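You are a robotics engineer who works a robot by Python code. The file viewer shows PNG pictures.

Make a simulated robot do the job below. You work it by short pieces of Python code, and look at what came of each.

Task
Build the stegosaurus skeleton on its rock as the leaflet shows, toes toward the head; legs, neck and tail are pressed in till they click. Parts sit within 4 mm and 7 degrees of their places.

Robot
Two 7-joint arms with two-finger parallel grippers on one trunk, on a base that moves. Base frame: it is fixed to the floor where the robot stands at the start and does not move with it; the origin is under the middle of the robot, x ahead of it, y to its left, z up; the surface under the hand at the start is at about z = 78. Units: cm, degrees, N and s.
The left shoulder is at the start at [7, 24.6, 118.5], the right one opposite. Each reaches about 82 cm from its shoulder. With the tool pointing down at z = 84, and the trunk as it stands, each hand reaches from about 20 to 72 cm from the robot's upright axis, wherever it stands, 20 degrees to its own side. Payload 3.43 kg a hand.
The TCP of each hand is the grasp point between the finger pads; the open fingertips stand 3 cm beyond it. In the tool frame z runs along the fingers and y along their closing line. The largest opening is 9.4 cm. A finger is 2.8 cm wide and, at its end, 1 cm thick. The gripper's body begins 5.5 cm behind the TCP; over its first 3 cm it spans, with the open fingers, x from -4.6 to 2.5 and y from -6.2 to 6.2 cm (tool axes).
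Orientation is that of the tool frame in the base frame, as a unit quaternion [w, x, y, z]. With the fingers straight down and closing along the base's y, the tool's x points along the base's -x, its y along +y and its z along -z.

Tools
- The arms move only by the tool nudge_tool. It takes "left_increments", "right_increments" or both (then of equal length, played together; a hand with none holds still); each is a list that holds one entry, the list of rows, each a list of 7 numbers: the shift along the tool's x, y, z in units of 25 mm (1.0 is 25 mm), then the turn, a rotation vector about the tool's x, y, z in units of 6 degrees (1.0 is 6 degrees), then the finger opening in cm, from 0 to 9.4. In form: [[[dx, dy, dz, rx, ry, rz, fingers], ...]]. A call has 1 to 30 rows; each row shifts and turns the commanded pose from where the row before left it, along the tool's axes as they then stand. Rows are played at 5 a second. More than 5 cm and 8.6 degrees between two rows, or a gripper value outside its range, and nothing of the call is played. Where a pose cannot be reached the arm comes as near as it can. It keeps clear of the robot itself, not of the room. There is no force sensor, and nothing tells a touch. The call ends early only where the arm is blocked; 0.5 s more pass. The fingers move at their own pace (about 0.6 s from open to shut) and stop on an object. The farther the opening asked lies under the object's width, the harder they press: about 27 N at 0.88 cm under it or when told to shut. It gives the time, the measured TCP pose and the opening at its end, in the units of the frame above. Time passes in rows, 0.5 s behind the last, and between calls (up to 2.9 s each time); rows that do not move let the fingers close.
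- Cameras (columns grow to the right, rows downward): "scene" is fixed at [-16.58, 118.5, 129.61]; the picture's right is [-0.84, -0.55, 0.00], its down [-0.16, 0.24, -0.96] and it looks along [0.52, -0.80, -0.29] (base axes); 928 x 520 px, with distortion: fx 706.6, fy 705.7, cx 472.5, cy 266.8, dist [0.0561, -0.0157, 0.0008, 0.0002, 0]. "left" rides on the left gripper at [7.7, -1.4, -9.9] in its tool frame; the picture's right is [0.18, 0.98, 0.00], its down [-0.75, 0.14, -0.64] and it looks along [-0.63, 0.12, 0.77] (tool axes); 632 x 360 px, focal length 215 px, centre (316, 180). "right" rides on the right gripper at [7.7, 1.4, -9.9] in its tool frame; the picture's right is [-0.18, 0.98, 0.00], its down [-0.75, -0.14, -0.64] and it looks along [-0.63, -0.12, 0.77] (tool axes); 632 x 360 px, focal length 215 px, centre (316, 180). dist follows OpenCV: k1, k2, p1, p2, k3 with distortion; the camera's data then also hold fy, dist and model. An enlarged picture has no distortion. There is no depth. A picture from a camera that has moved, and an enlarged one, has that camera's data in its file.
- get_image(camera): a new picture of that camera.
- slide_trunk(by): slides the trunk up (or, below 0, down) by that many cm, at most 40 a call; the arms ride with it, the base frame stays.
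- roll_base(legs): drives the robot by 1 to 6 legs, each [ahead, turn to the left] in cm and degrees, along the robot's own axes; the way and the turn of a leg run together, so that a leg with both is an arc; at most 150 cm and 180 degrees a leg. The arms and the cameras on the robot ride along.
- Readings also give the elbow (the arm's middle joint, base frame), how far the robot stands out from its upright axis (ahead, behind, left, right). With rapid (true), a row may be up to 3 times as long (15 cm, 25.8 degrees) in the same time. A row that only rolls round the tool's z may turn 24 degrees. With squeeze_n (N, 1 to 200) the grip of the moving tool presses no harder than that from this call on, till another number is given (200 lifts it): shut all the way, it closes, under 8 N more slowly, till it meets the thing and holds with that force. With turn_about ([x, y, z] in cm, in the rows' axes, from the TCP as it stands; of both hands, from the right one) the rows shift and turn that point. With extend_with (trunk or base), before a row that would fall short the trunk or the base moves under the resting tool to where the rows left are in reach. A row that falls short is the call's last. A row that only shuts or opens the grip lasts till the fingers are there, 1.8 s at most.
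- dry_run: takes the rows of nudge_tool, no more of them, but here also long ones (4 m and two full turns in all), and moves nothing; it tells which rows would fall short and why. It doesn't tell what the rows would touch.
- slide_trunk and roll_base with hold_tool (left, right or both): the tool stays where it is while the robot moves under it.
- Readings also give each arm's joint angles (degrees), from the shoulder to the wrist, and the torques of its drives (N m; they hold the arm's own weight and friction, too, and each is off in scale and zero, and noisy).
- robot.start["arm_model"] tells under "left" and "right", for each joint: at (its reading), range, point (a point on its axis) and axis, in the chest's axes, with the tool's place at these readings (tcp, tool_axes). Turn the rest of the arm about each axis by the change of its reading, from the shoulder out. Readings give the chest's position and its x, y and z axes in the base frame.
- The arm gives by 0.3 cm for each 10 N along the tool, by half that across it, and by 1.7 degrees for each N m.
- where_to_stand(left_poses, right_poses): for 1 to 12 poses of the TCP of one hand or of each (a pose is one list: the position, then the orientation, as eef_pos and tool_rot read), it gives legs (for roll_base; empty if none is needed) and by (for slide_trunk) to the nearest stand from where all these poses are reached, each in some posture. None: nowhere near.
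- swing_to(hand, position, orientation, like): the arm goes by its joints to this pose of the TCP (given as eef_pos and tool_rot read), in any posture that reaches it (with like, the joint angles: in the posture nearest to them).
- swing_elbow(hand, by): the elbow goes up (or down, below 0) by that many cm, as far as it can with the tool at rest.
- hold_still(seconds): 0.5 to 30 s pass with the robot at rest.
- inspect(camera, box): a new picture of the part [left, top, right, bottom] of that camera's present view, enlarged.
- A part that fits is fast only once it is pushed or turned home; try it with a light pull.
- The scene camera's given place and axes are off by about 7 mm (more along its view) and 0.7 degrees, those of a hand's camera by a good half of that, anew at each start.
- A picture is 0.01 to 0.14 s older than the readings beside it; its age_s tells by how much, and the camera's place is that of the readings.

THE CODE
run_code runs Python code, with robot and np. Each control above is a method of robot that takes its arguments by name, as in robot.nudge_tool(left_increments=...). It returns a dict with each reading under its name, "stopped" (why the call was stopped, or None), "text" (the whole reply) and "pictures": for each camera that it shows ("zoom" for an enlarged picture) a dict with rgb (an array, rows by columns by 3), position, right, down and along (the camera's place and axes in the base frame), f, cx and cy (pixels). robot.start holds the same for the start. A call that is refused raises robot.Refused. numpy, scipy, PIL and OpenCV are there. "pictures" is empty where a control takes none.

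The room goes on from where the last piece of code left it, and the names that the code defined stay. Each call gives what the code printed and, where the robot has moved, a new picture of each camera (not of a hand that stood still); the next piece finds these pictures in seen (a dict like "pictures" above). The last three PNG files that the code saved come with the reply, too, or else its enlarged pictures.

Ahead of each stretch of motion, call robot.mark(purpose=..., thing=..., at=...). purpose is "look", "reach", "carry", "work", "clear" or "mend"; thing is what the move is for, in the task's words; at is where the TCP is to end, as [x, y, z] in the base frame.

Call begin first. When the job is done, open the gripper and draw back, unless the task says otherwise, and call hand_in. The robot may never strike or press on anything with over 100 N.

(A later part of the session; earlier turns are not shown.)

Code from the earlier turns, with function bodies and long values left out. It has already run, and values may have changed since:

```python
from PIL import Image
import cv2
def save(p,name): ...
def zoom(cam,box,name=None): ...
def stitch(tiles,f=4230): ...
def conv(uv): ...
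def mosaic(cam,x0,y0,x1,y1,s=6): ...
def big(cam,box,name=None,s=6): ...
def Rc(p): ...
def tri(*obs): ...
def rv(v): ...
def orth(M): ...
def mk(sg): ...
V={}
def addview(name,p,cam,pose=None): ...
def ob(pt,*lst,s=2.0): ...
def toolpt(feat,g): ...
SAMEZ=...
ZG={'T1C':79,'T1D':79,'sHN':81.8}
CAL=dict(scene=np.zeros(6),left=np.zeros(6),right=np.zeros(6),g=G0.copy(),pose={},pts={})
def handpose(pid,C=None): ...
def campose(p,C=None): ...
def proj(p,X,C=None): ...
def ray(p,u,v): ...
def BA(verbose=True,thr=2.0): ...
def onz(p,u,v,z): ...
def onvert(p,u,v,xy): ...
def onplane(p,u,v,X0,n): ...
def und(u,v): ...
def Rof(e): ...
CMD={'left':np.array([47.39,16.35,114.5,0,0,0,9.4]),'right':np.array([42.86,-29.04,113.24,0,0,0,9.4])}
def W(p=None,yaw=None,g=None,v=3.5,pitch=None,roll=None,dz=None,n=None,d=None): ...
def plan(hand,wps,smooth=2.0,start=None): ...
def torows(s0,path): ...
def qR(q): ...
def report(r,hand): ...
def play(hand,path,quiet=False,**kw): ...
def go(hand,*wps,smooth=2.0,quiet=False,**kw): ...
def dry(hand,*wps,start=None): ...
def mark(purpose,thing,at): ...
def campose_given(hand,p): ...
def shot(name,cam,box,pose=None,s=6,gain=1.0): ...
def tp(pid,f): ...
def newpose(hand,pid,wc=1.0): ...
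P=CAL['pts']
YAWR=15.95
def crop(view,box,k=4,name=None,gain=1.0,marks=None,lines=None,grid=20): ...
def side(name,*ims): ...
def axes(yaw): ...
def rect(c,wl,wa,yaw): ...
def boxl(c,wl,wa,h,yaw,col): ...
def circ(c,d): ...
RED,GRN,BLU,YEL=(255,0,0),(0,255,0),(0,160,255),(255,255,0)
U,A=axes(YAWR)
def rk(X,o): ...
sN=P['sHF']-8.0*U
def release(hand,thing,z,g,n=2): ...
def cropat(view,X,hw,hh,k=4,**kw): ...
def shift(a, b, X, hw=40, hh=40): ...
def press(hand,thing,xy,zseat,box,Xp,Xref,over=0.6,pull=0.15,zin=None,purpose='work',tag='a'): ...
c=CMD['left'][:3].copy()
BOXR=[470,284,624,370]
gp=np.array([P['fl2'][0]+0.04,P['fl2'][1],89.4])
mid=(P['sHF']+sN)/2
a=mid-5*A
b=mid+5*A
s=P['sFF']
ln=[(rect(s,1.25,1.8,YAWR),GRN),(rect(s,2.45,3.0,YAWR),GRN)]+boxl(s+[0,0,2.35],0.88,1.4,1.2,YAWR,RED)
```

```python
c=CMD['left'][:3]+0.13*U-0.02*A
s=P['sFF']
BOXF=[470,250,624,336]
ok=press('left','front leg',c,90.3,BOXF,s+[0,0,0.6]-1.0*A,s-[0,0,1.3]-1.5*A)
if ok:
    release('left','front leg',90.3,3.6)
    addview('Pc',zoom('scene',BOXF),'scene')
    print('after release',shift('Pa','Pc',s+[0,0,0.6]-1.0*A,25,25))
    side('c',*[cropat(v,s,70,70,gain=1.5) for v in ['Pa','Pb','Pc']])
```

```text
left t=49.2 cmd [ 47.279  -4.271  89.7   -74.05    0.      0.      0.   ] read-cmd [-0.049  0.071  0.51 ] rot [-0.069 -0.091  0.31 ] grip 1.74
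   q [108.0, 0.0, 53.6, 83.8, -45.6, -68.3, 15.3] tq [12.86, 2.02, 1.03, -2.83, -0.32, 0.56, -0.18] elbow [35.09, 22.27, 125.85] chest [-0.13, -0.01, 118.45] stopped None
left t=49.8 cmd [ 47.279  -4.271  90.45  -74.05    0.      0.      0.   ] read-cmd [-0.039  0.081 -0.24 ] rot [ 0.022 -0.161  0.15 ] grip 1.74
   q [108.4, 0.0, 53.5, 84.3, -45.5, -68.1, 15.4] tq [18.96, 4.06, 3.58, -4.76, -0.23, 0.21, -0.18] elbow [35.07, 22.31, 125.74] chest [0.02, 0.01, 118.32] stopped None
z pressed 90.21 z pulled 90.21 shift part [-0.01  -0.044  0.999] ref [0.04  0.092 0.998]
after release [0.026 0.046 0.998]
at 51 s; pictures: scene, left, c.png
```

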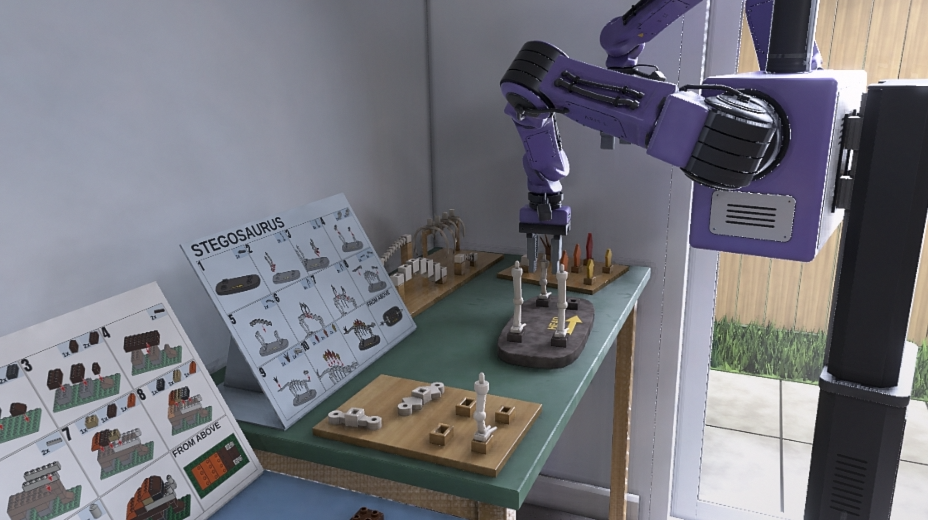

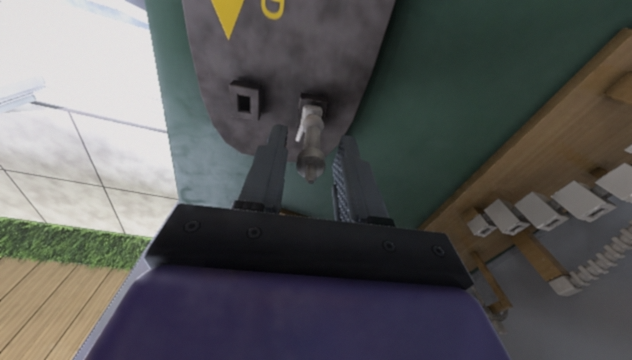

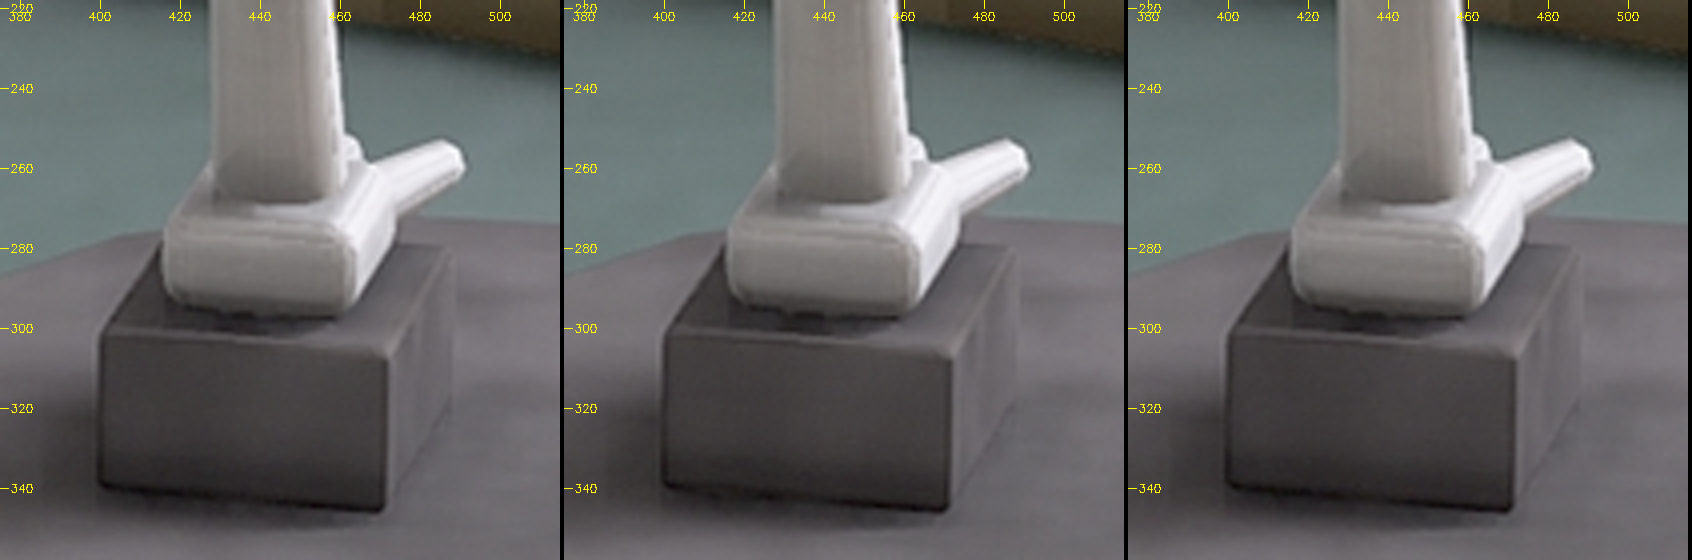

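```python
gp=np.array([28.95,47.93,89.4])
mark('reach','second front leg',gp)
go('left',W(dz=5.5,v=2.5),W([43,6,100.5]),W([36.5,20,100.5]),W([gp[0],gp[1],96],yaw=-80.1),W([gp[0],gp[1],92],v=1.8),W(gp,v=1.3),quiet=True)
go('left',W(g=0,n=1),smooth=0)
sFN=P['sFF']-6.02*U
s=sFN
mark('carry','second front leg',[s[0],s[1],90.3])
a=mid-6*A;b=mid+5*A
go('left',W(dz=2,v=1.2),W(dz=4,v=2.5),W([a[0],a[1],100.5],yaw=YAWR-90),W([b[0],b[1],100.5]),W([s[0]+0.08,s[1],96.5]),W([s[0]+0.08,s[1],92.6],v=1.5))
newpose('left','L7')
shot('L7a','left',[260,50,420,160],'L7',s=6,gain=1.3)
shot('S12b','scene',[470,220,624,370],gain=1.3)
```

```text
left t=56.5 cmd [ 28.95  47.93  89.4  -80.1    0.     0.     0.  ] read-cmd [0.04 0.03 0.06] rot [ 0.014 -0.161  0.078] grip 1.73
   q [136.5, 134.0, 43.7, 126.7, -75.3, -125.8, -33.1] tq [2.17, -6.15, 3.17, 1.63, -0.2, 0.17, -0.16] elbow [-4.12, 46.85, 103.48] chest [-0.03, 0.03, 118.27] stopped None
left t=62.0 cmd [ 41.451  -5.93   92.6   -74.05    0.      0.      0.   ] read-cmd [ 0.059  0.05  -0.09 ] rot [ 0.091 -0.069  0.058] grip 1.73
   q [109.4, 2.4, 60.4, 95.4, -51.0, -72.0, 28.8] tq [15.39, 3.18, 3.61, -3.98, -0.32, 0.25, -0.16] elbow [34.72, 23.34, 126.69] chest [-0.1, -0.05, 118.5] stopped None
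L7 cam-cmd [-0.249  0.077 -0.164] read-cmd [ 0.059  0.05  -0.09 ] rot [ 0.083 -0.076 -0.031]
L7a (670, 970, 3)
S12b (906, 938, 3)
at 62 s; pictures: scene, left, L7a.png, S12b.png
```

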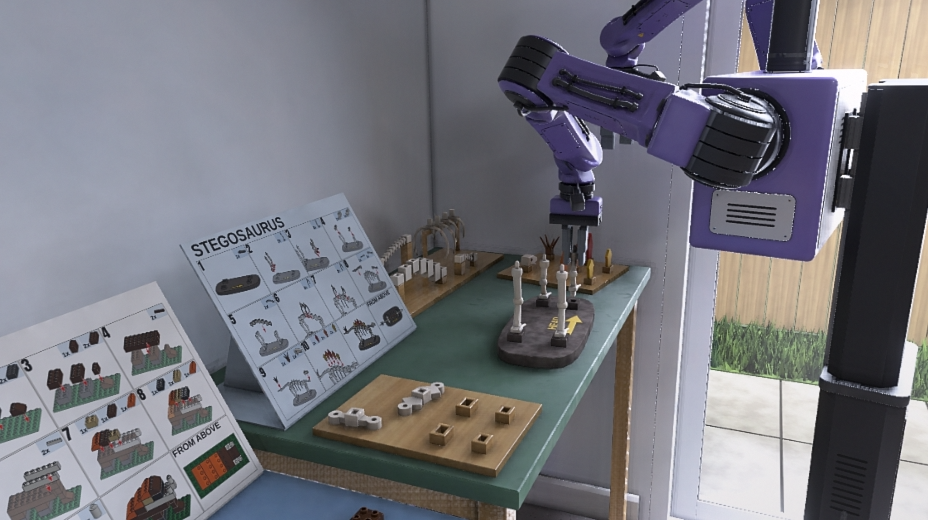

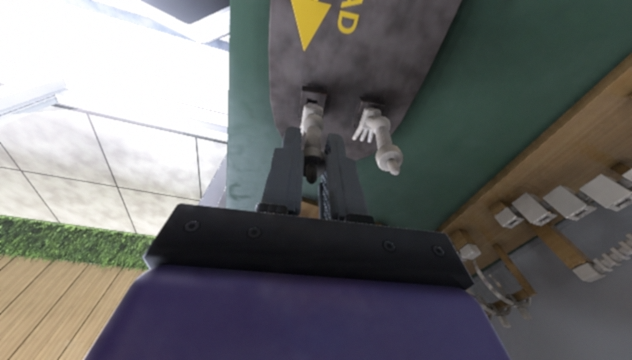

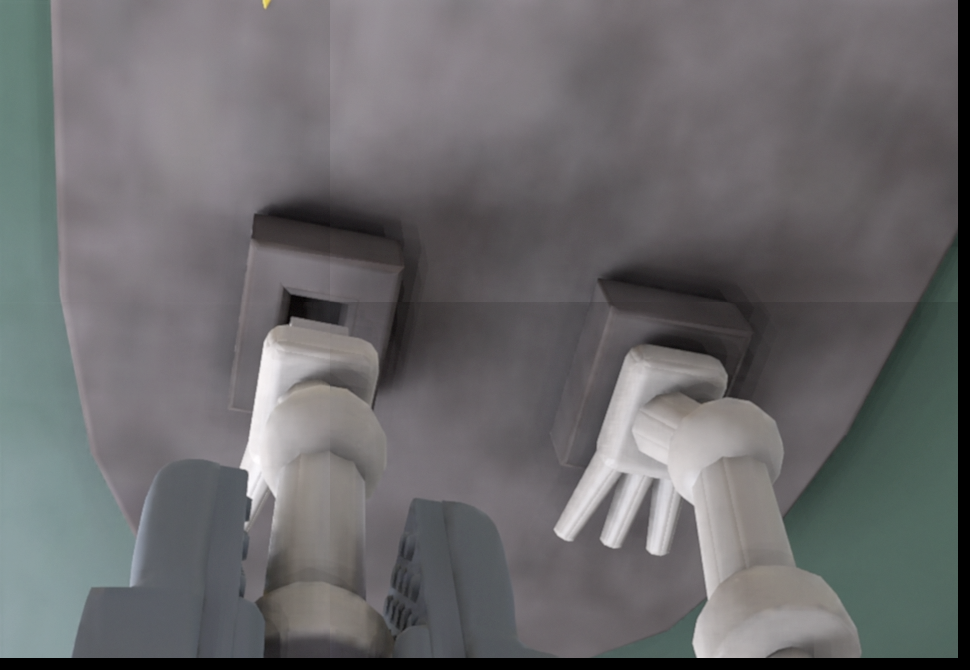

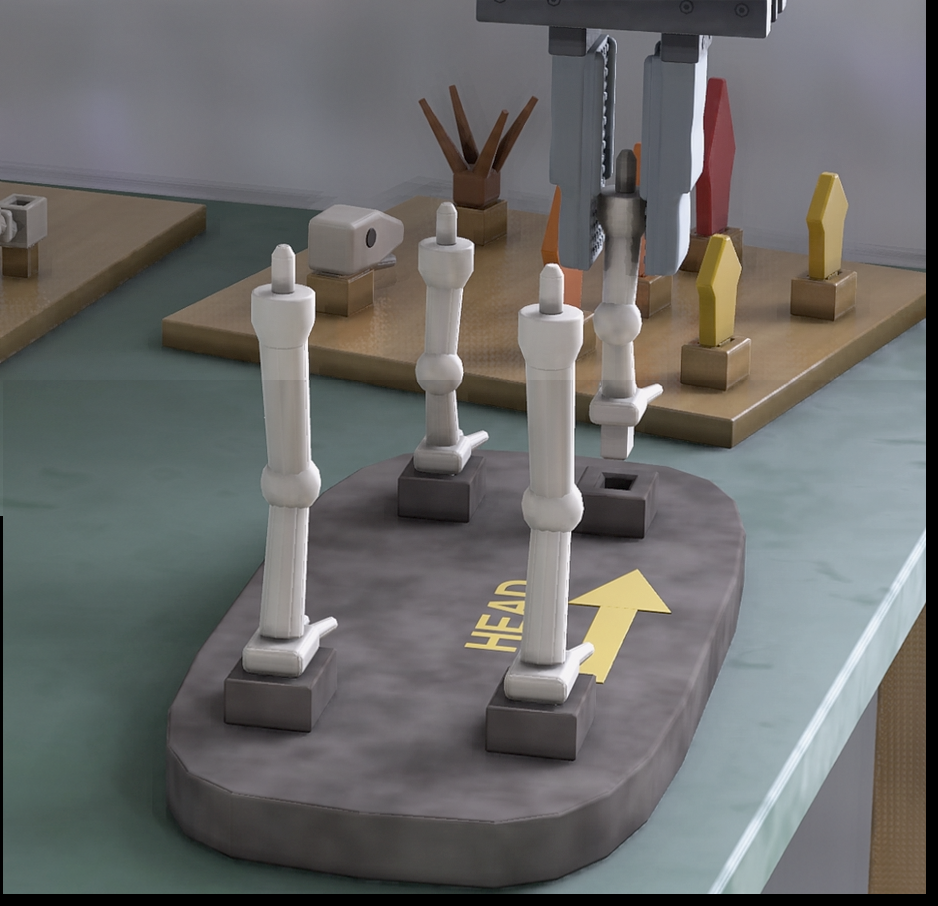

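```python
s=sFN
for nm,o in dict(pegL=[(V['S12b'],601,457),(V['L7a'],348,327)],pegR=[(V['S12b'],626,459),(V['L7a'],291,317)]).items():
    X,e=tri(*o);print(nm,rk(X,s),e)
c=CMD['left'][:3]-0.05*U+0.12*A
ok=press('left','second front leg',c,90.3,BOXF,s+[0,0,0.6]-1.0*A,s-[0,0,1.3]-1.5*A,pull=0.12)
if ok:
    release('left','second front leg',90.3,3.4)
    addview('Pc',zoom('scene',BOXF),'scene')
    print('after release',shift('Pa','Pc',s+[0,0,0.6]-1.0*A,25,25))
    side('c',*[cropat(v,s,70,70,gain=1.5) for v in ['Pa','Pb','Pc']])
    newpose('left','L8')
    shot('L8a','left',[260,80,450,210],'L8',s=6,gain=1.3)
    shot('S13b','scene',[470,220,624,370],gain=1.3)
```

```text
pegL [ 0.488 -0.735  1.078] [0.02, 0.02]
pegR [-0.392 -0.737  1.086] [0.01, 0.01]
left t=63.7 cmd [ 41.436  -6.059  89.7   -74.05    0.      0.      0.   ] read-cmd [ 0.024 -0.021  0.57 ] rot [ 0.022 -0.16   0.058] grip 1.73
   q [107.1, 0.8, 58.4, 93.7, -53.3, -69.4, 28.1] tq [11.17, 1.89, 1.63, -1.97, -0.19, 0.79, -0.15] elbow [35.1, 22.58, 125.68] chest [-0.04, -0.02, 118.55] stopped None
left t=64.3 cmd [ 41.436  -6.059  90.42  -74.05    0.      0.      0.   ] read-cmd [ 0.024 -0.021 -0.15 ] rot [ 0.022 -0.16   0.058] grip 1.73
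   q [107.5, 0.8, 58.3, 94.1, -53.2, -69.2, 28.3] tq [15.77, 2.46, 3.85, -3.24, 0.18, 0.43, -0.13] elbow [35.28, 22.6, 125.82] chest [0.08, -0.01, 118.51] stopped None
z pressed 90.27 z pulled 90.27 shift part [-0.027 -0.005  0.999] ref [-0.029 -0.002  1.   ]
after release [-0.045  0.045  0.999]
L8 cam-cmd [-0.089  0.048  0.16 ] read-cmd [ 0.024 -0.061 -0.02 ] rot [ 0.021 -0.187 -0.019]
L8a (790, 1150, 3)
S13b (906, 938, 3)
at 65 s; pictures: scene, left, c.png, L8a.png, S13b.png
```

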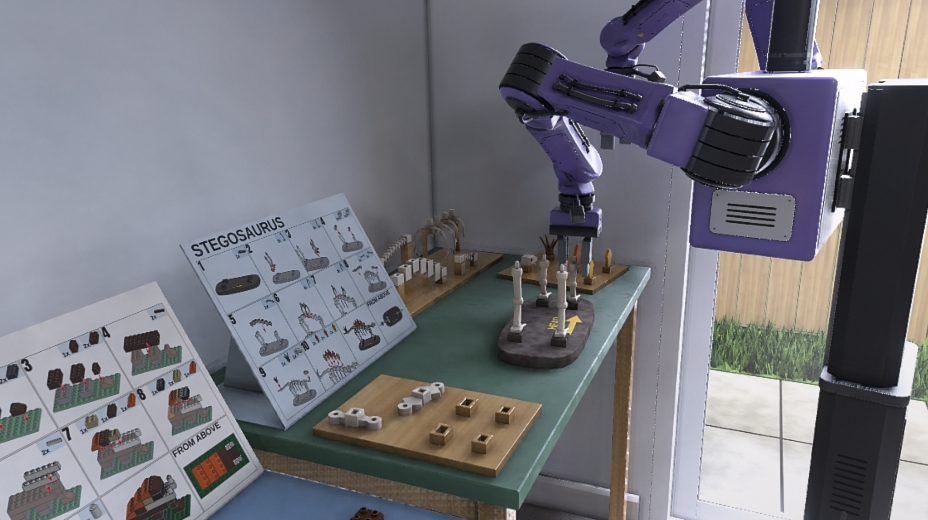

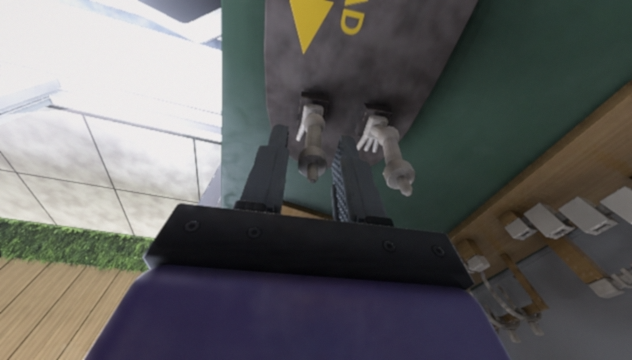

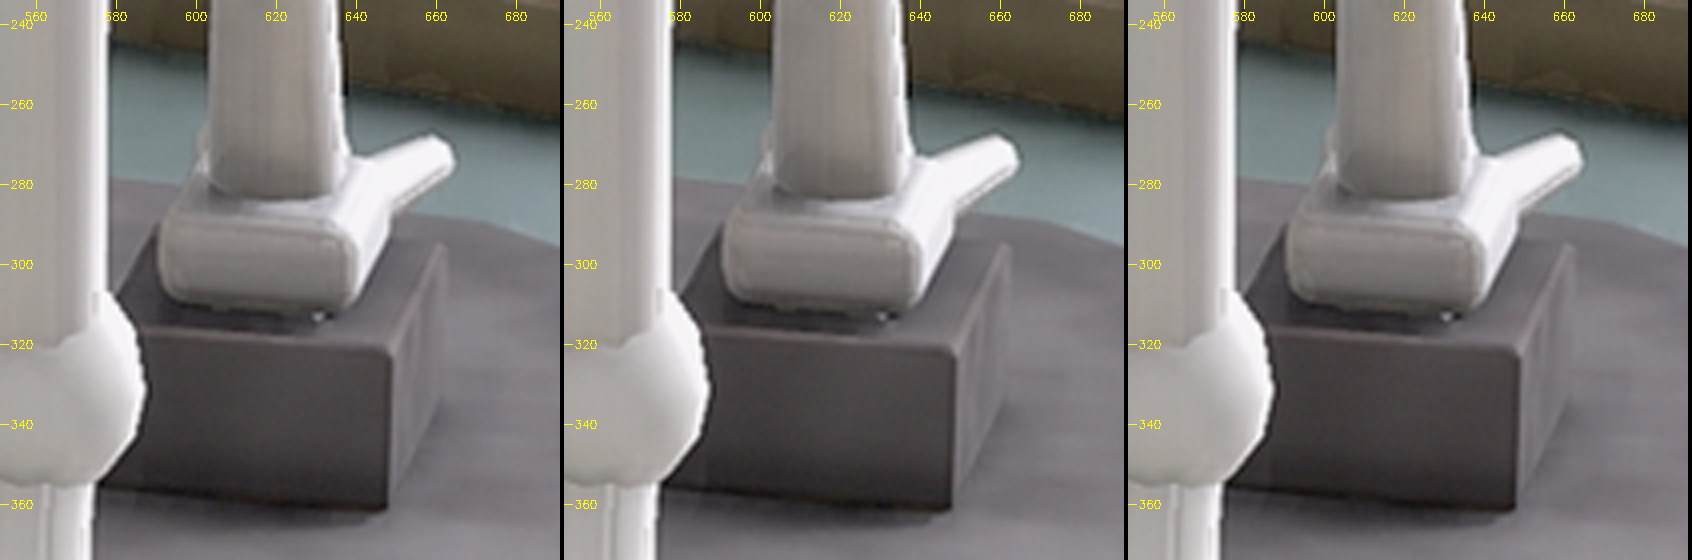

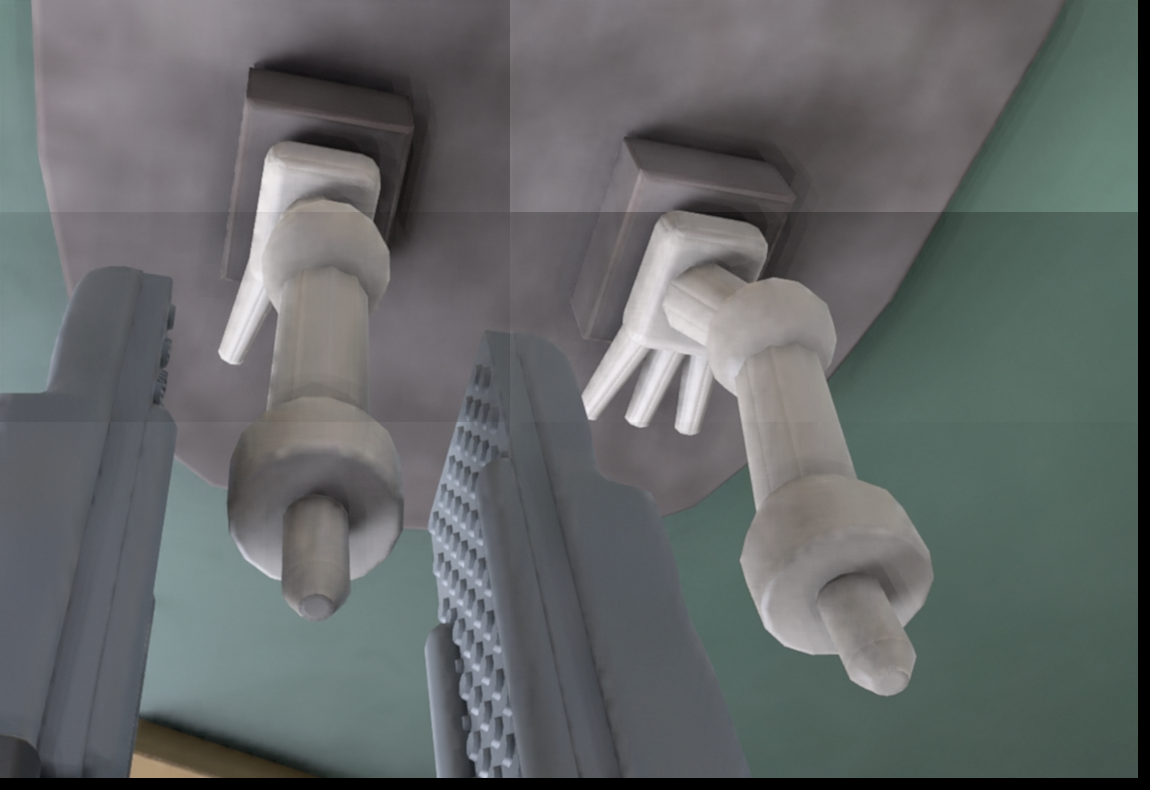

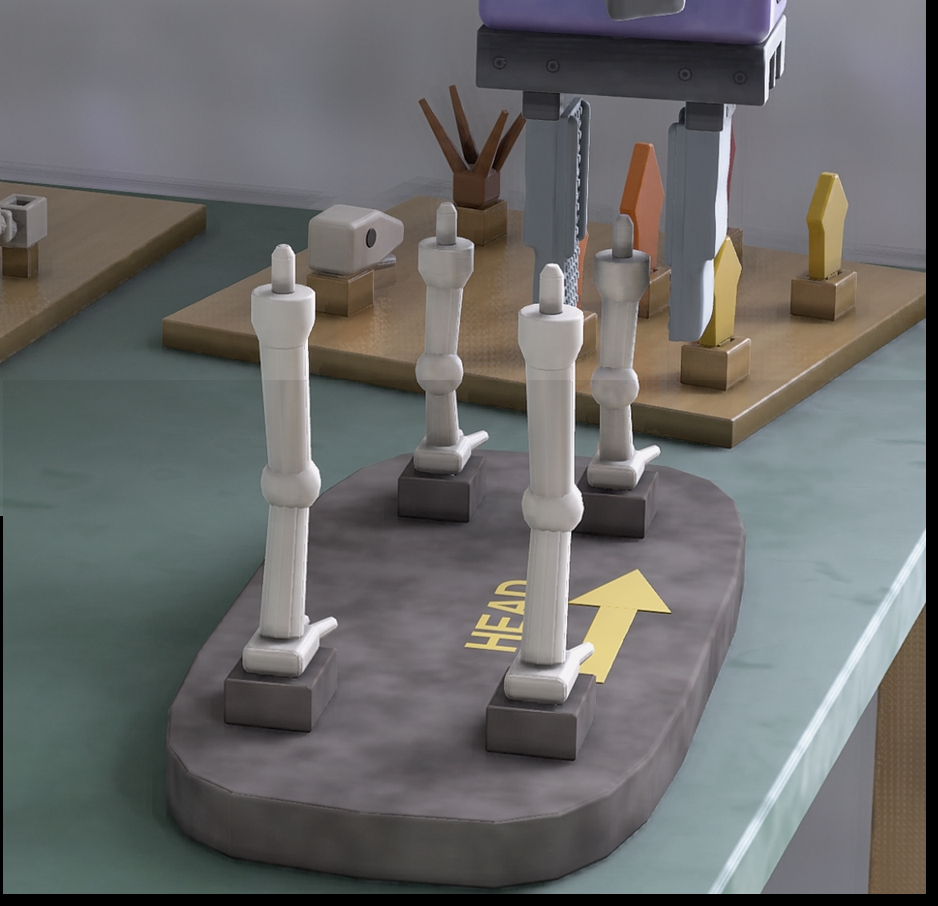

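```python
ob('pFN',('L8a',316,606),('S13b',623,216));ob('pFF',('L8a',893,683),('S13b',447,204))
ob('pHF',('L5a',1048,940),('S13b',283,246));ob('pHN',('S13b',551,266));ZG['pHN']=94.85
ob('pHN0',('L5a',315,853),('S9b',551,262))
SAMEZ.append(['pFN','pFF']);SAMEZ.append(['pHF','pHN'])
for f,uv in zip(['s4','s3','s2','s1'],[(500,62),(553,65),(685,74),(740,77)]): ob('T:L8:'+f,('S13b',*uv))
for f,uv in zip(['s4','s3','s2','s1'],[(404,83),(466,87),(618,97),(682,101)]): ob('T:L5:'+f,('S9b',*uv))
for f,uv in zip(['s4','s3','s2','s1'],[(251,79),(322,90),(501,115),(576,125)]): ob('T:L4:'+f,('S8a',*uv))
BA();P=CAL['pts']
for n in ['pFN','pFF','pHF','pHN','pHN0','sHF','sFF','sFN','hipn','hipc','hipf','sh1','shc','sh2']: print(n,P[n],CAL['sd']['pts'][n])
for k in ['L8','L5','L4']: print(k,handpose(k)[0])
def yawof(a,b): d=np.array(b)-a;return np.degrees(np.arctan2(d[1],d[0])),np.hypot(*d[:2])
print(yawof(P['pFN'],P['pFF']),yawof(P['pHN0'],P['pHF']),yawof((P['pFN']+P['pFF'])/2,(P['pHN0']+P['pHF'])/2),yawof(P['hipf'],P['hipn']),yawof(P['sh2'],P['sh1']))
def ortho(view,c,z,half=(6,6),yaw=0,ppc=60,gain=1.2):
    p=V[view];Uu,Aa=axes(yaw);n0,n1=int(half[0]*2*ppc),int(half[1]*2*ppc)
    ii,jj=np.meshgrid((np.arange(n0)+.5)/ppc-half[0],(np.arange(n1)+.5)/ppc-half[1])
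    X=np.array([c[0],c[1],z])+ii[...,None]*Uu+jj[...,None]*Aa
    uv=(proj(p,X)-0.5).astype(np.float32);im=cv2.remap(p['rgb'],uv[...,0],uv[...,1],cv2.INTER_CUBIC)
    im=np.clip(255*(im/255.)**(1/gain),0,255).astype(np.uint8)
    for k in range(-int(half[0]),int(half[0])+1):
        x=int((k+half[0])*ppc);cv2.putText(im,str(k),(x+2,12),0,0.4,YEL,1)
        for m in range(-int(half[1]),int(half[1])+1):
            y=int((m+half[1])*ppc);cv2.drawMarker(im,(x,y),RED if k==0 and m==0 else YEL,cv2.MARKER_CROSS,7,1)
            if k==-int(half[0]): cv2.putText(im,str(m),(2,y-2),0,0.4,YEL,1)
    return im
yh=yawof(P['hipf'],P['hipn'])[0];ys=yawof(P['sh2'],P['sh1'])[0]
Image.fromarray(np.vstack([np.hstack([ortho('L1a',P['hipc'],z,(5.5,2.5),yh) for z in (81.15,80.15)]),np.hstack([ortho('L1a',P['shc'],z,(5.5,2.5),ys) for z in (81.15,80.15)])])).save('c.png')
side('d',cropat('S5a',P['hipc'],150,110,k=3),cropat('S_legs',P['shc'],170,110,k=3))
```

```text
rms 0.41373561365339007
scene [ 0.027  0.003  0.029 -0.012 -0.331  0.588] [0.137 0.141 0.209 0.053 0.066 0.062]
left [ 0.374  0.029 -0.446 -0.014  0.523  0.429] [0.039 0.018 0.101 0.105 0.088 0.082]
right [ 0.115 -0.309  0.095  0.325  0.038 -0.087] [0.04  0.021 0.1   0.135 0.119 0.1  ]
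g [ 3.934  2.157  2.448 -6.385  1.376  3.019  0.102] [0.016 0.011 0.03  0.098 0.018 0.095 0.019]
  out ('L0b', 'T3b', 1149, 596, 2.0) [-1.421  4.924]
pFN [41.44  -5.947 91.055] [0.056 0.091 0.123]
pFF [47.253 -4.287 91.057] [0.085 0.083 0.122]
pHF [42.859 14.463 94.855] [0.087 0.08  0.122]
pHN [35.212 12.239 94.855] [0.161 0.31  0.129]
pHN0 [35.225 12.252 94.977] [0.058 0.098 0.132]
sHF [42.829 14.447 81.671] [0.071 0.086 0.117]
sFF [47.152 -4.283 81.669] [0.073 0.085 0.117]
sFN [41.336 -5.884 81.671] [0.085 0.101 0.117]
hipn [43.841 45.678 80.335] [0.064 0.073 0.115]
hipc [43.758 41.703 81.151] [0.067 0.072 0.116]
hipf [43.79  37.667 80.339] [0.064 0.072 0.115]
sh1 [50.797 52.85  80.324] [0.073 0.081 0.115]
shc [47.878 51.99  81.16 ] [0.069 0.078 0.116]
sh2 [45.037 51.159 80.339] [0.067 0.076 0.115]
L8 [41.416 -6.05  90.285]
L5 [35.147 12.292 94.28 ]
L4 [30.361 39.579 89.401]
(np.float64(15.94356458323704), np.float64(6.045859183162739)) (np.float64(16.152516823472514), np.float64(7.947499230620105)) (np.float64(106.01833939970061), np.float64(19.220606966785805)) (np.float64(89.63657781359903), np.float64(8.011936971110998)) (np.float64(16.362659012870203), np.float64(6.0030978067850285))
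at 65 s; pictures: c.png, d.png
```

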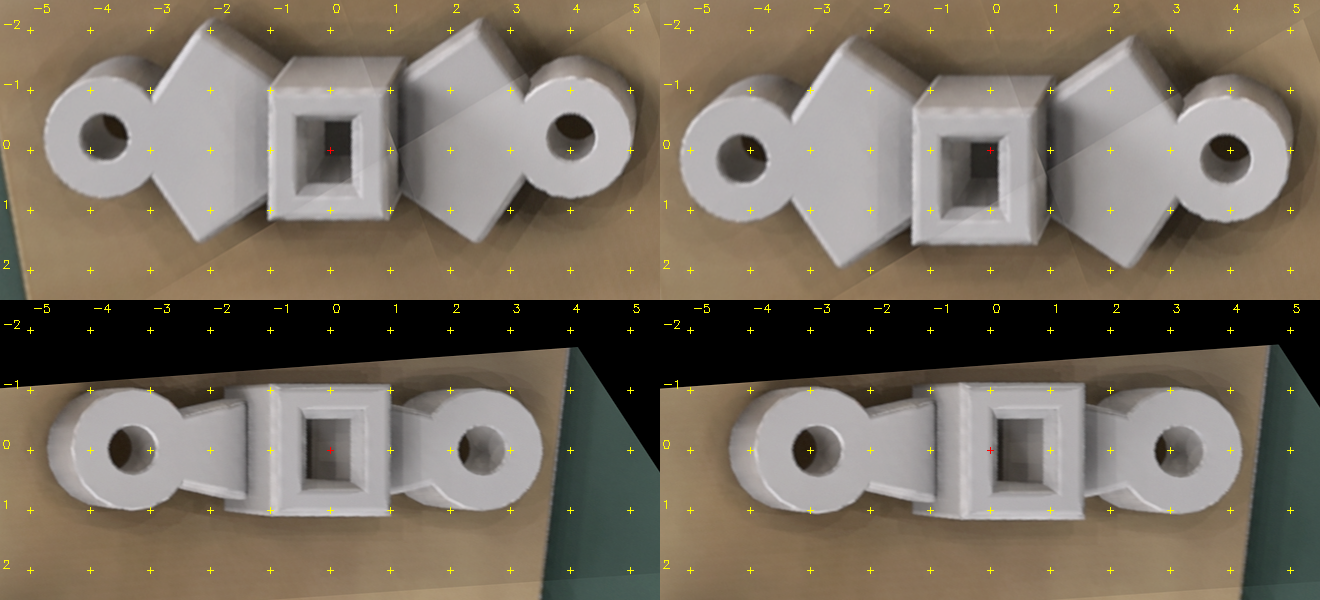

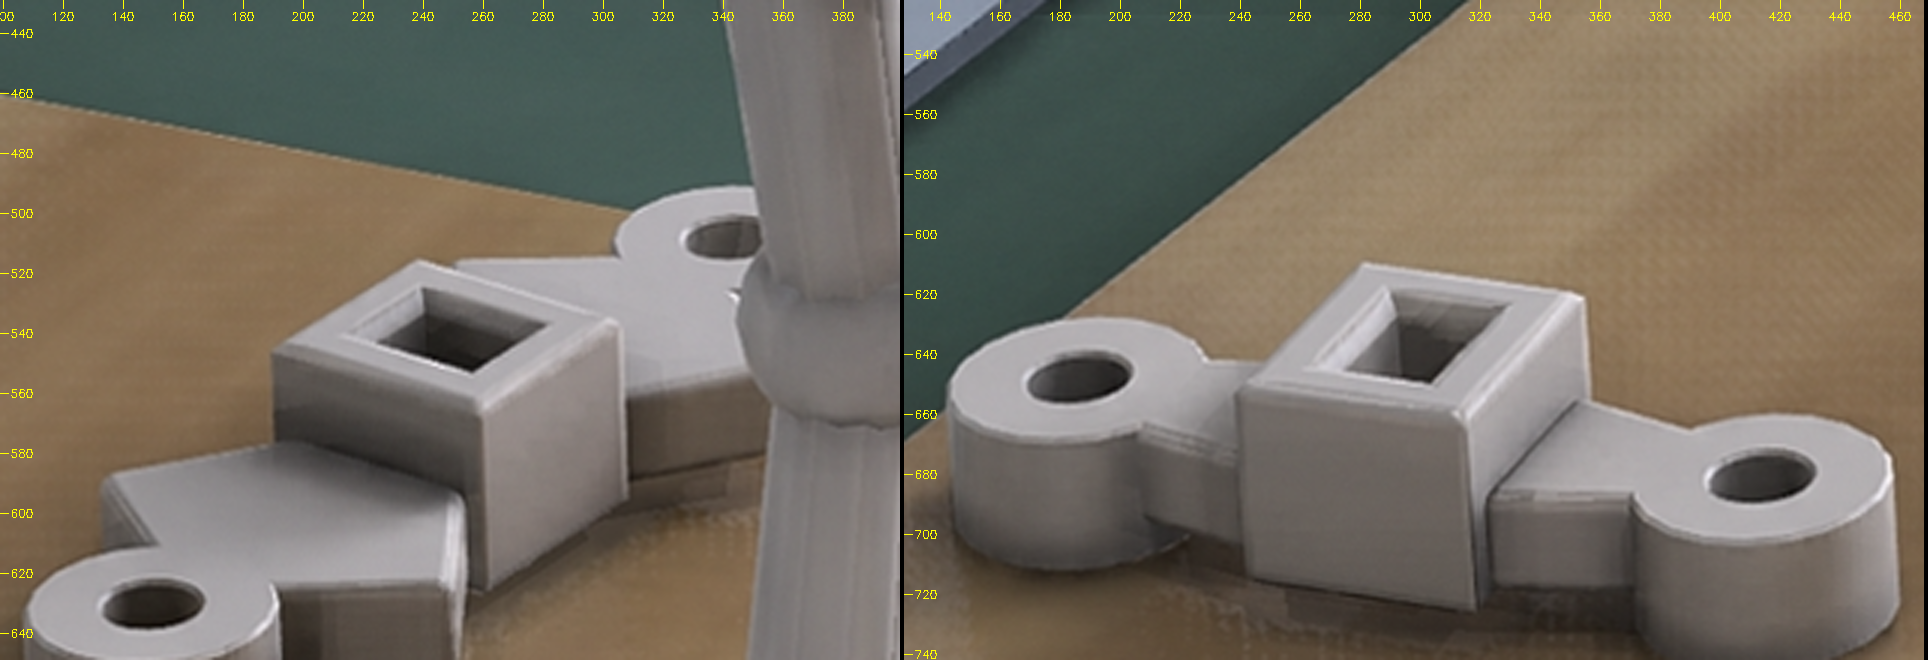

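```python
gp=np.array([43.83,41.69,83.42])
mark('reach','hip girdle',gp)
go('left',W(dz=5.5,v=2.5),W([41,4,100.5]),W([41,21,100.5]),W([gp[0],gp[1],89],yaw=-90.36,g=4.0),W([gp[0],gp[1],85.5],v=1.8),W(gp,v=1.0))
newpose('left','L9')
shot('L9a','left',[260,60,365,190],'L9',s=6,gain=1.3)
shot('S14a','scene',[350,345,504,431],gain=1.2)
```

```text
left t=70.6 cmd [ 43.83  41.69  83.42 -90.36   0.     0.     4.  ] read-cmd [-0.01  0.12 -0.13] rot [-0.081 -0.081  0.036] grip 3.95
   q [110.2, 74.1, 39.9, 102.7, -72.3, -69.2, -44.6] tq [11.7, -1.59, 3.5, -1.47, -0.34, 0.15, -0.15] elbow [17.09, 52.05, 119.58] chest [0.05, 0.13, 118.31] stopped None
L9 cam-cmd [-0.069  0.202  0.004] read-cmd [-0.01  0.12 -0.13] rot [-0.015 -0.063  0.061]
L9a (790, 642, 3)
S14a (528, 938, 3)
at 71 s; pictures: scene, left, L9a.png, S14a.png
```

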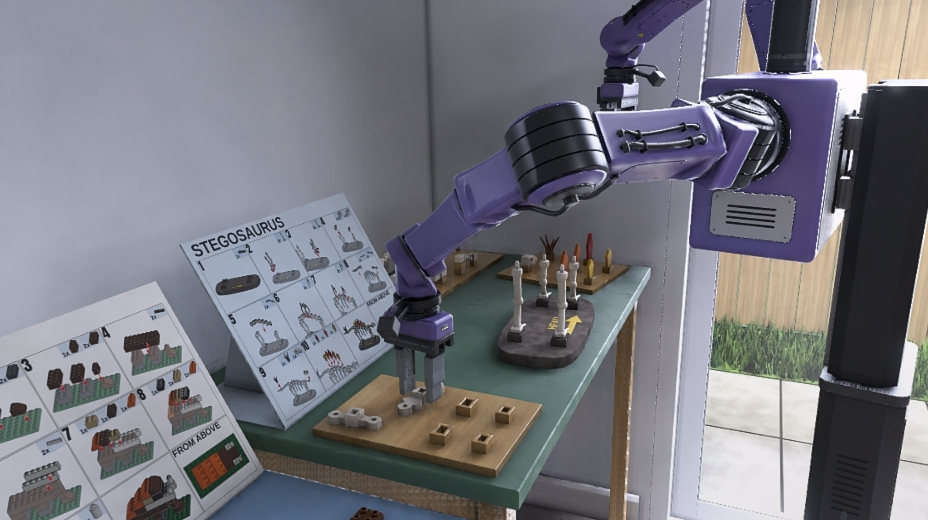

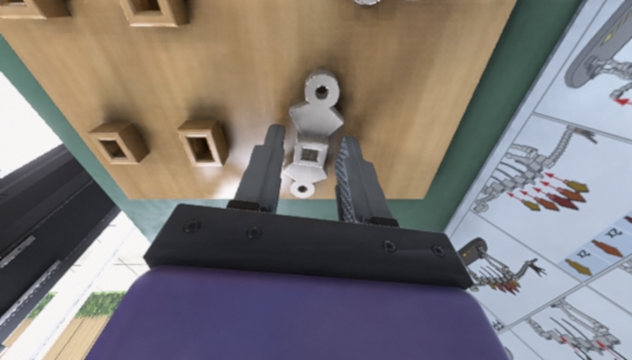

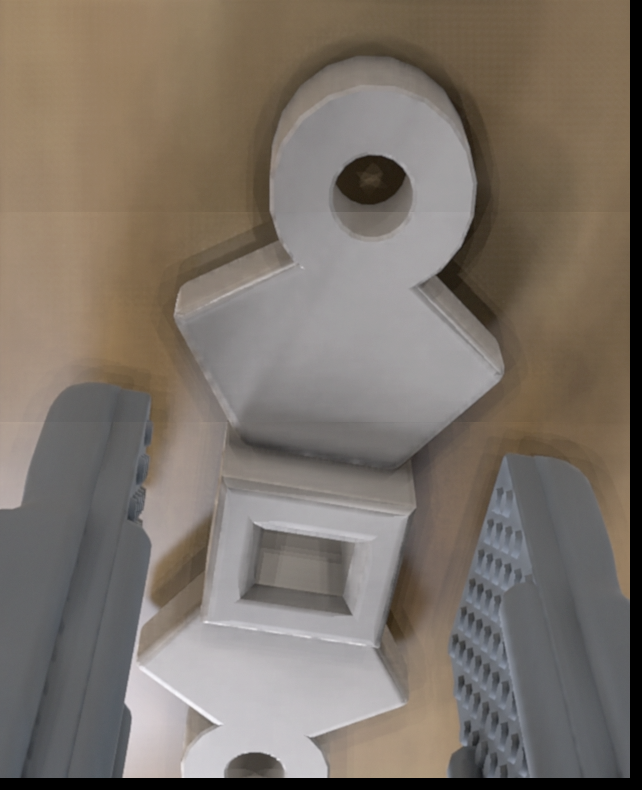

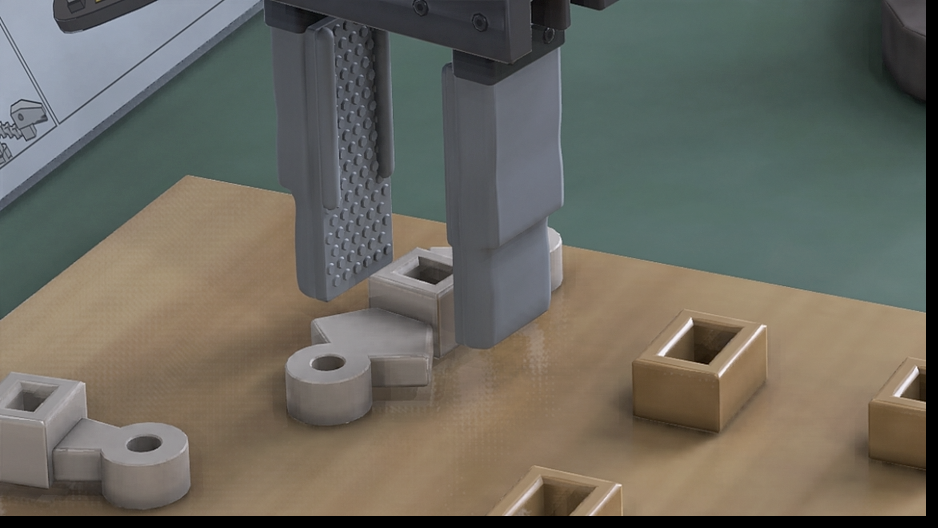

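```python
def totool(pid,X): t,Rm=handpose(pid);return (np.array(X)-t)@Rm
for f,uv in zip(['s2','s1','f+n@3.95','f+f@3.95'],[(421,7),(480,21),(326,302),(392,260)]): ob('T:L9:'+f,('S14a',*uv))
ob('hipn',('L9a',372,196));ob('hipc',('L9a',305,570))
BA(verbose=False);P=CAL['pts']
print(handpose('L9')[0],totool('L9',P['hipn']),totool('L9',P['hipc']),totool('L9',P['hipf']))
go('left',W(g=0,n=1),smooth=0)
shot('L9b','left',[260,60,365,200],'L9',s=6,gain=1.3)
```

```text
[43.827 41.791 83.372] [ 3.914 -0.049  3.026] [-0.089 -0.056  2.212] [-4.116 -0.034  3.025]
left t=71.2 cmd [ 43.83  41.69  83.42 -90.36   0.     0.     0.  ] read-cmd [0.11 0.11 0.  ] rot [-0.163 -0.162  0.036] grip 2.13
   q [110.3, 74.2, 39.9, 102.8, -72.2, -69.3, -44.7] tq [10.19, -2.42, 3.56, -2.14, -0.18, 0.27, -0.17] elbow [16.71, 51.9, 119.74] chest [0.02, 0.1, 118.31] stopped None
L9b (850, 642, 3)
at 71 s; pictures: scene, left, L9b.png
```

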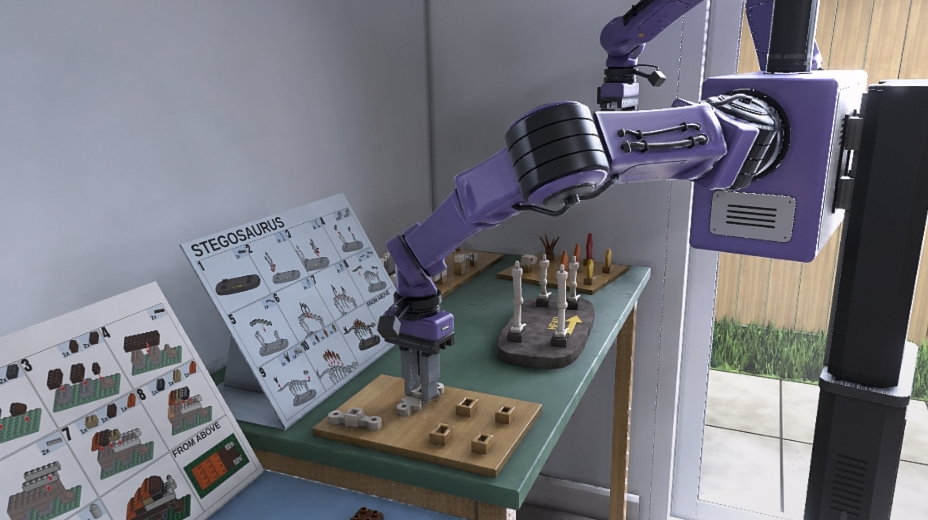

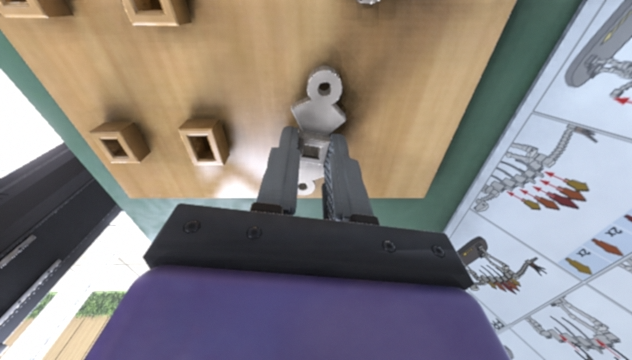

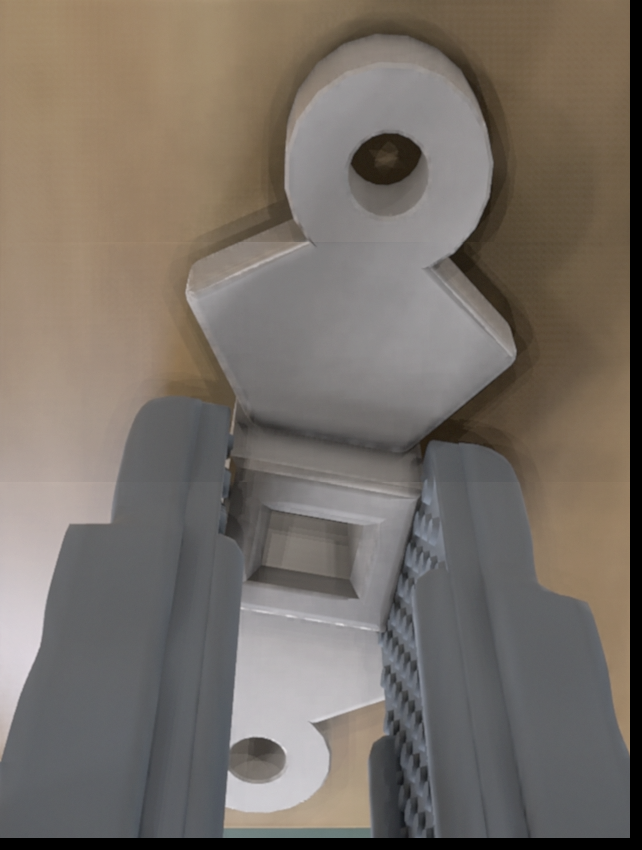

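```python
hipT=(P['pHN0']+P['pHF'])/2
mark('carry','hip girdle',[hipT[0],hipT[1],97.85])
go('left',W(dz=2.0,v=1.2))
newpose('left','L10')
shot('L10a','left',[260,60,365,200],'L10',s=6,gain=1.3)
shot('S15a','scene',[350,345,504,431],gain=1.2)
```

```text
left t=72.5 cmd [ 43.83  41.69  85.42 -90.36   0.     0.     0.  ] read-cmd [ 0.15 -0.1  -0.19] rot [0.    0.    0.036] grip 2.12
   q [113.6, 76.0, 40.0, 104.7, -70.9, -73.5, -43.3] tq [11.74, -2.34, 4.13, -1.88, -0.12, 0.08, -0.26] elbow [15.94, 52.22, 119.87] chest [0.06, 0.13, 118.31] stopped None
L10 cam-cmd [-0.125  0.095  0.024] read-cmd [ 0.15 -0.1  -0.19] rot [-0.021  0.043  0.047]
L10a (850, 642, 3)
S15a (528, 938, 3)
at 73 s; pictures: scene, left, L10a.png, S15a.png
```

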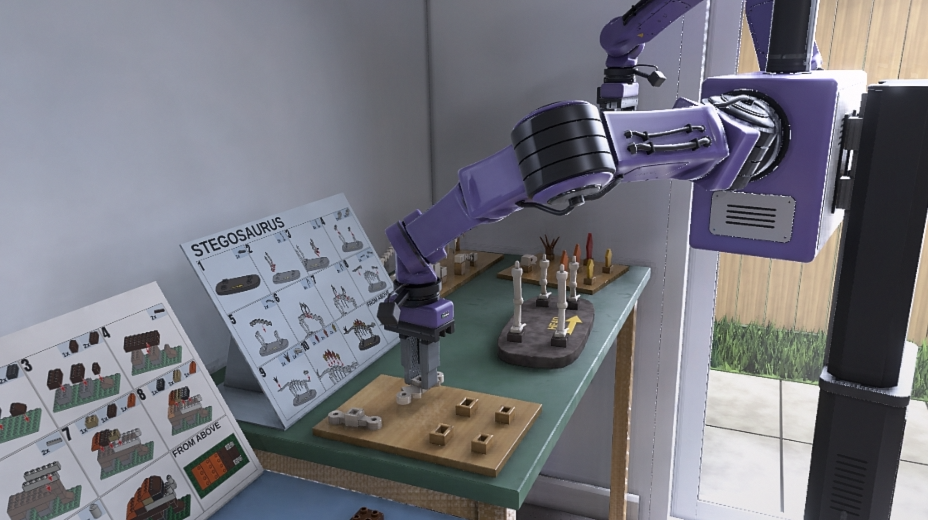

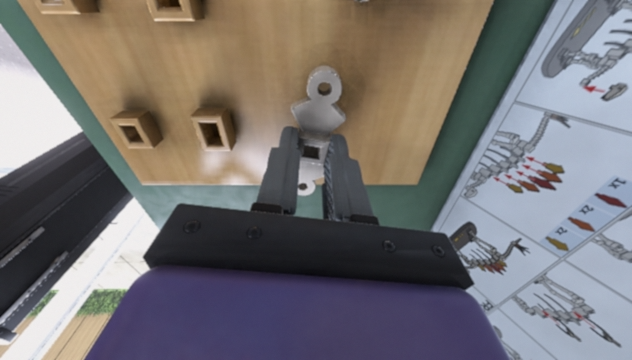

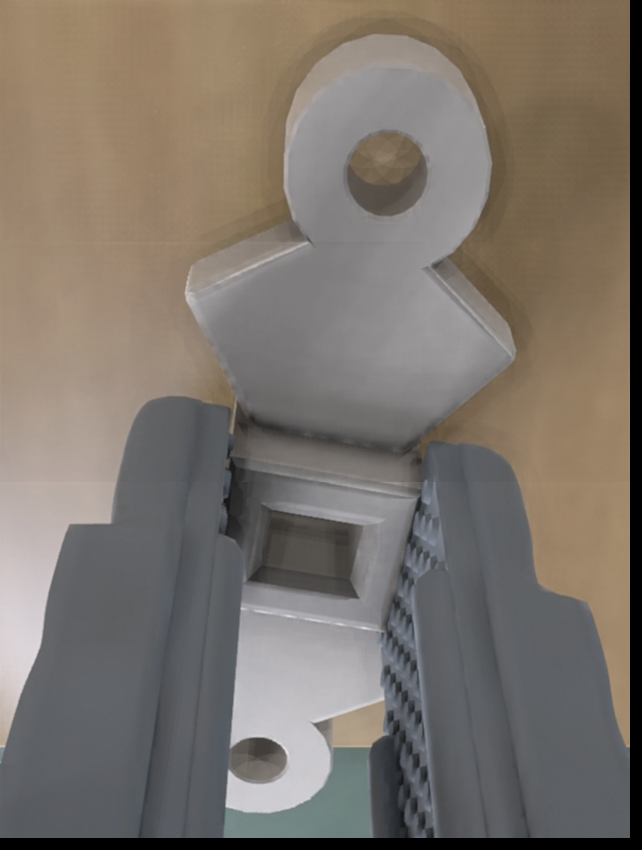

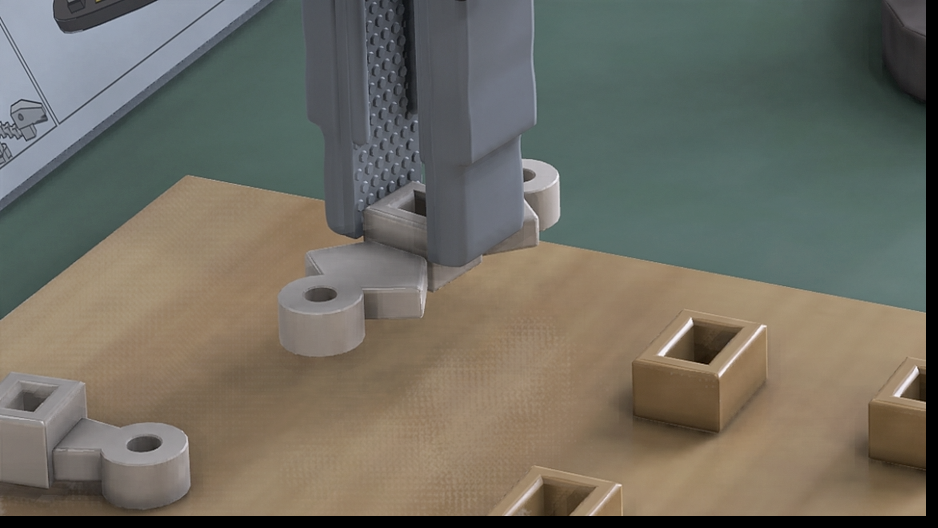

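```python
h1,e1=tri((V['L10a'],386,172),(V['S15a'],320,294));h2,e2=tri((V['L10a'],258,760),(V['S15a'],520,175))
t1,t2=totool('L10',h1),totool('L10',h2);print(t1,e1,t2,e2)
dy=np.degrees(np.arctan2(t1[1]-t2[1],t1[0]-t2[0]));print('yaw in tool',dy)
tc=(t1+t2)/2
yw=16.05+dy   # tool z points down: a turn +dy about tool z is -dy about base z
Rm=Rof([yw,0,0]);print('dir',yawof(Rm@t1,Rm@t2))
tgt=np.array([hipT[0],hipT[1],0])-Rm@np.array([tc[0],tc[1],0]);zs=93.5+1.2+tc[2];print(tgt,zs)
go('left',W(dz=4,v=3),W([tgt[0]+0.5,tgt[1]+9,zs+4.5],yaw=yw),W([tgt[0],tgt[1],zs+4],v=2.5),W([tgt[0],tgt[1],zs+1.9],v=1.2))
newpose('left','L11')
shot('L11a','left',[260,60,365,200],'L11',s=6,gain=1.3)
shot('S16a','scene',[470,200,624,286],gain=1.2)
```

```text
[4.136 0.035 3.124] [0.01, 0.01] [-3.963 -0.062  3.163] [0.01, 0.01]
yaw in tool 0.6906694034064559
dir (np.float64(16.05), np.float64(8.099931852470876))
[39.118 13.391  0.   ] 97.8436250670352
left t=77.5 cmd [39.118 13.391 99.744 16.741  0.     0.     0.   ] read-cmd [ 0.052 -0.101 -0.174] rot [ 0.13  -0.097 -0.059] grip 2.12
   q [130.4, 39.2, 49.7, 125.4, -49.0, -75.6, 108.5] tq [12.53, 0.19, 3.05, -3.79, -0.3, 0.31, -0.17] elbow [26.35, 41.26, 132.37] chest [0.15, 0.09, 118.48] stopped None
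L11 cam-cmd [-0.1    0.006 -0.026] read-cmd [ 0.052 -0.101 -0.174] rot [ 0.133 -0.047 -0.091]
L11a (850, 642, 3)
S16a (528, 938, 3)
at 78 s; pictures: scene, left, L11a.png, S16a.png
```

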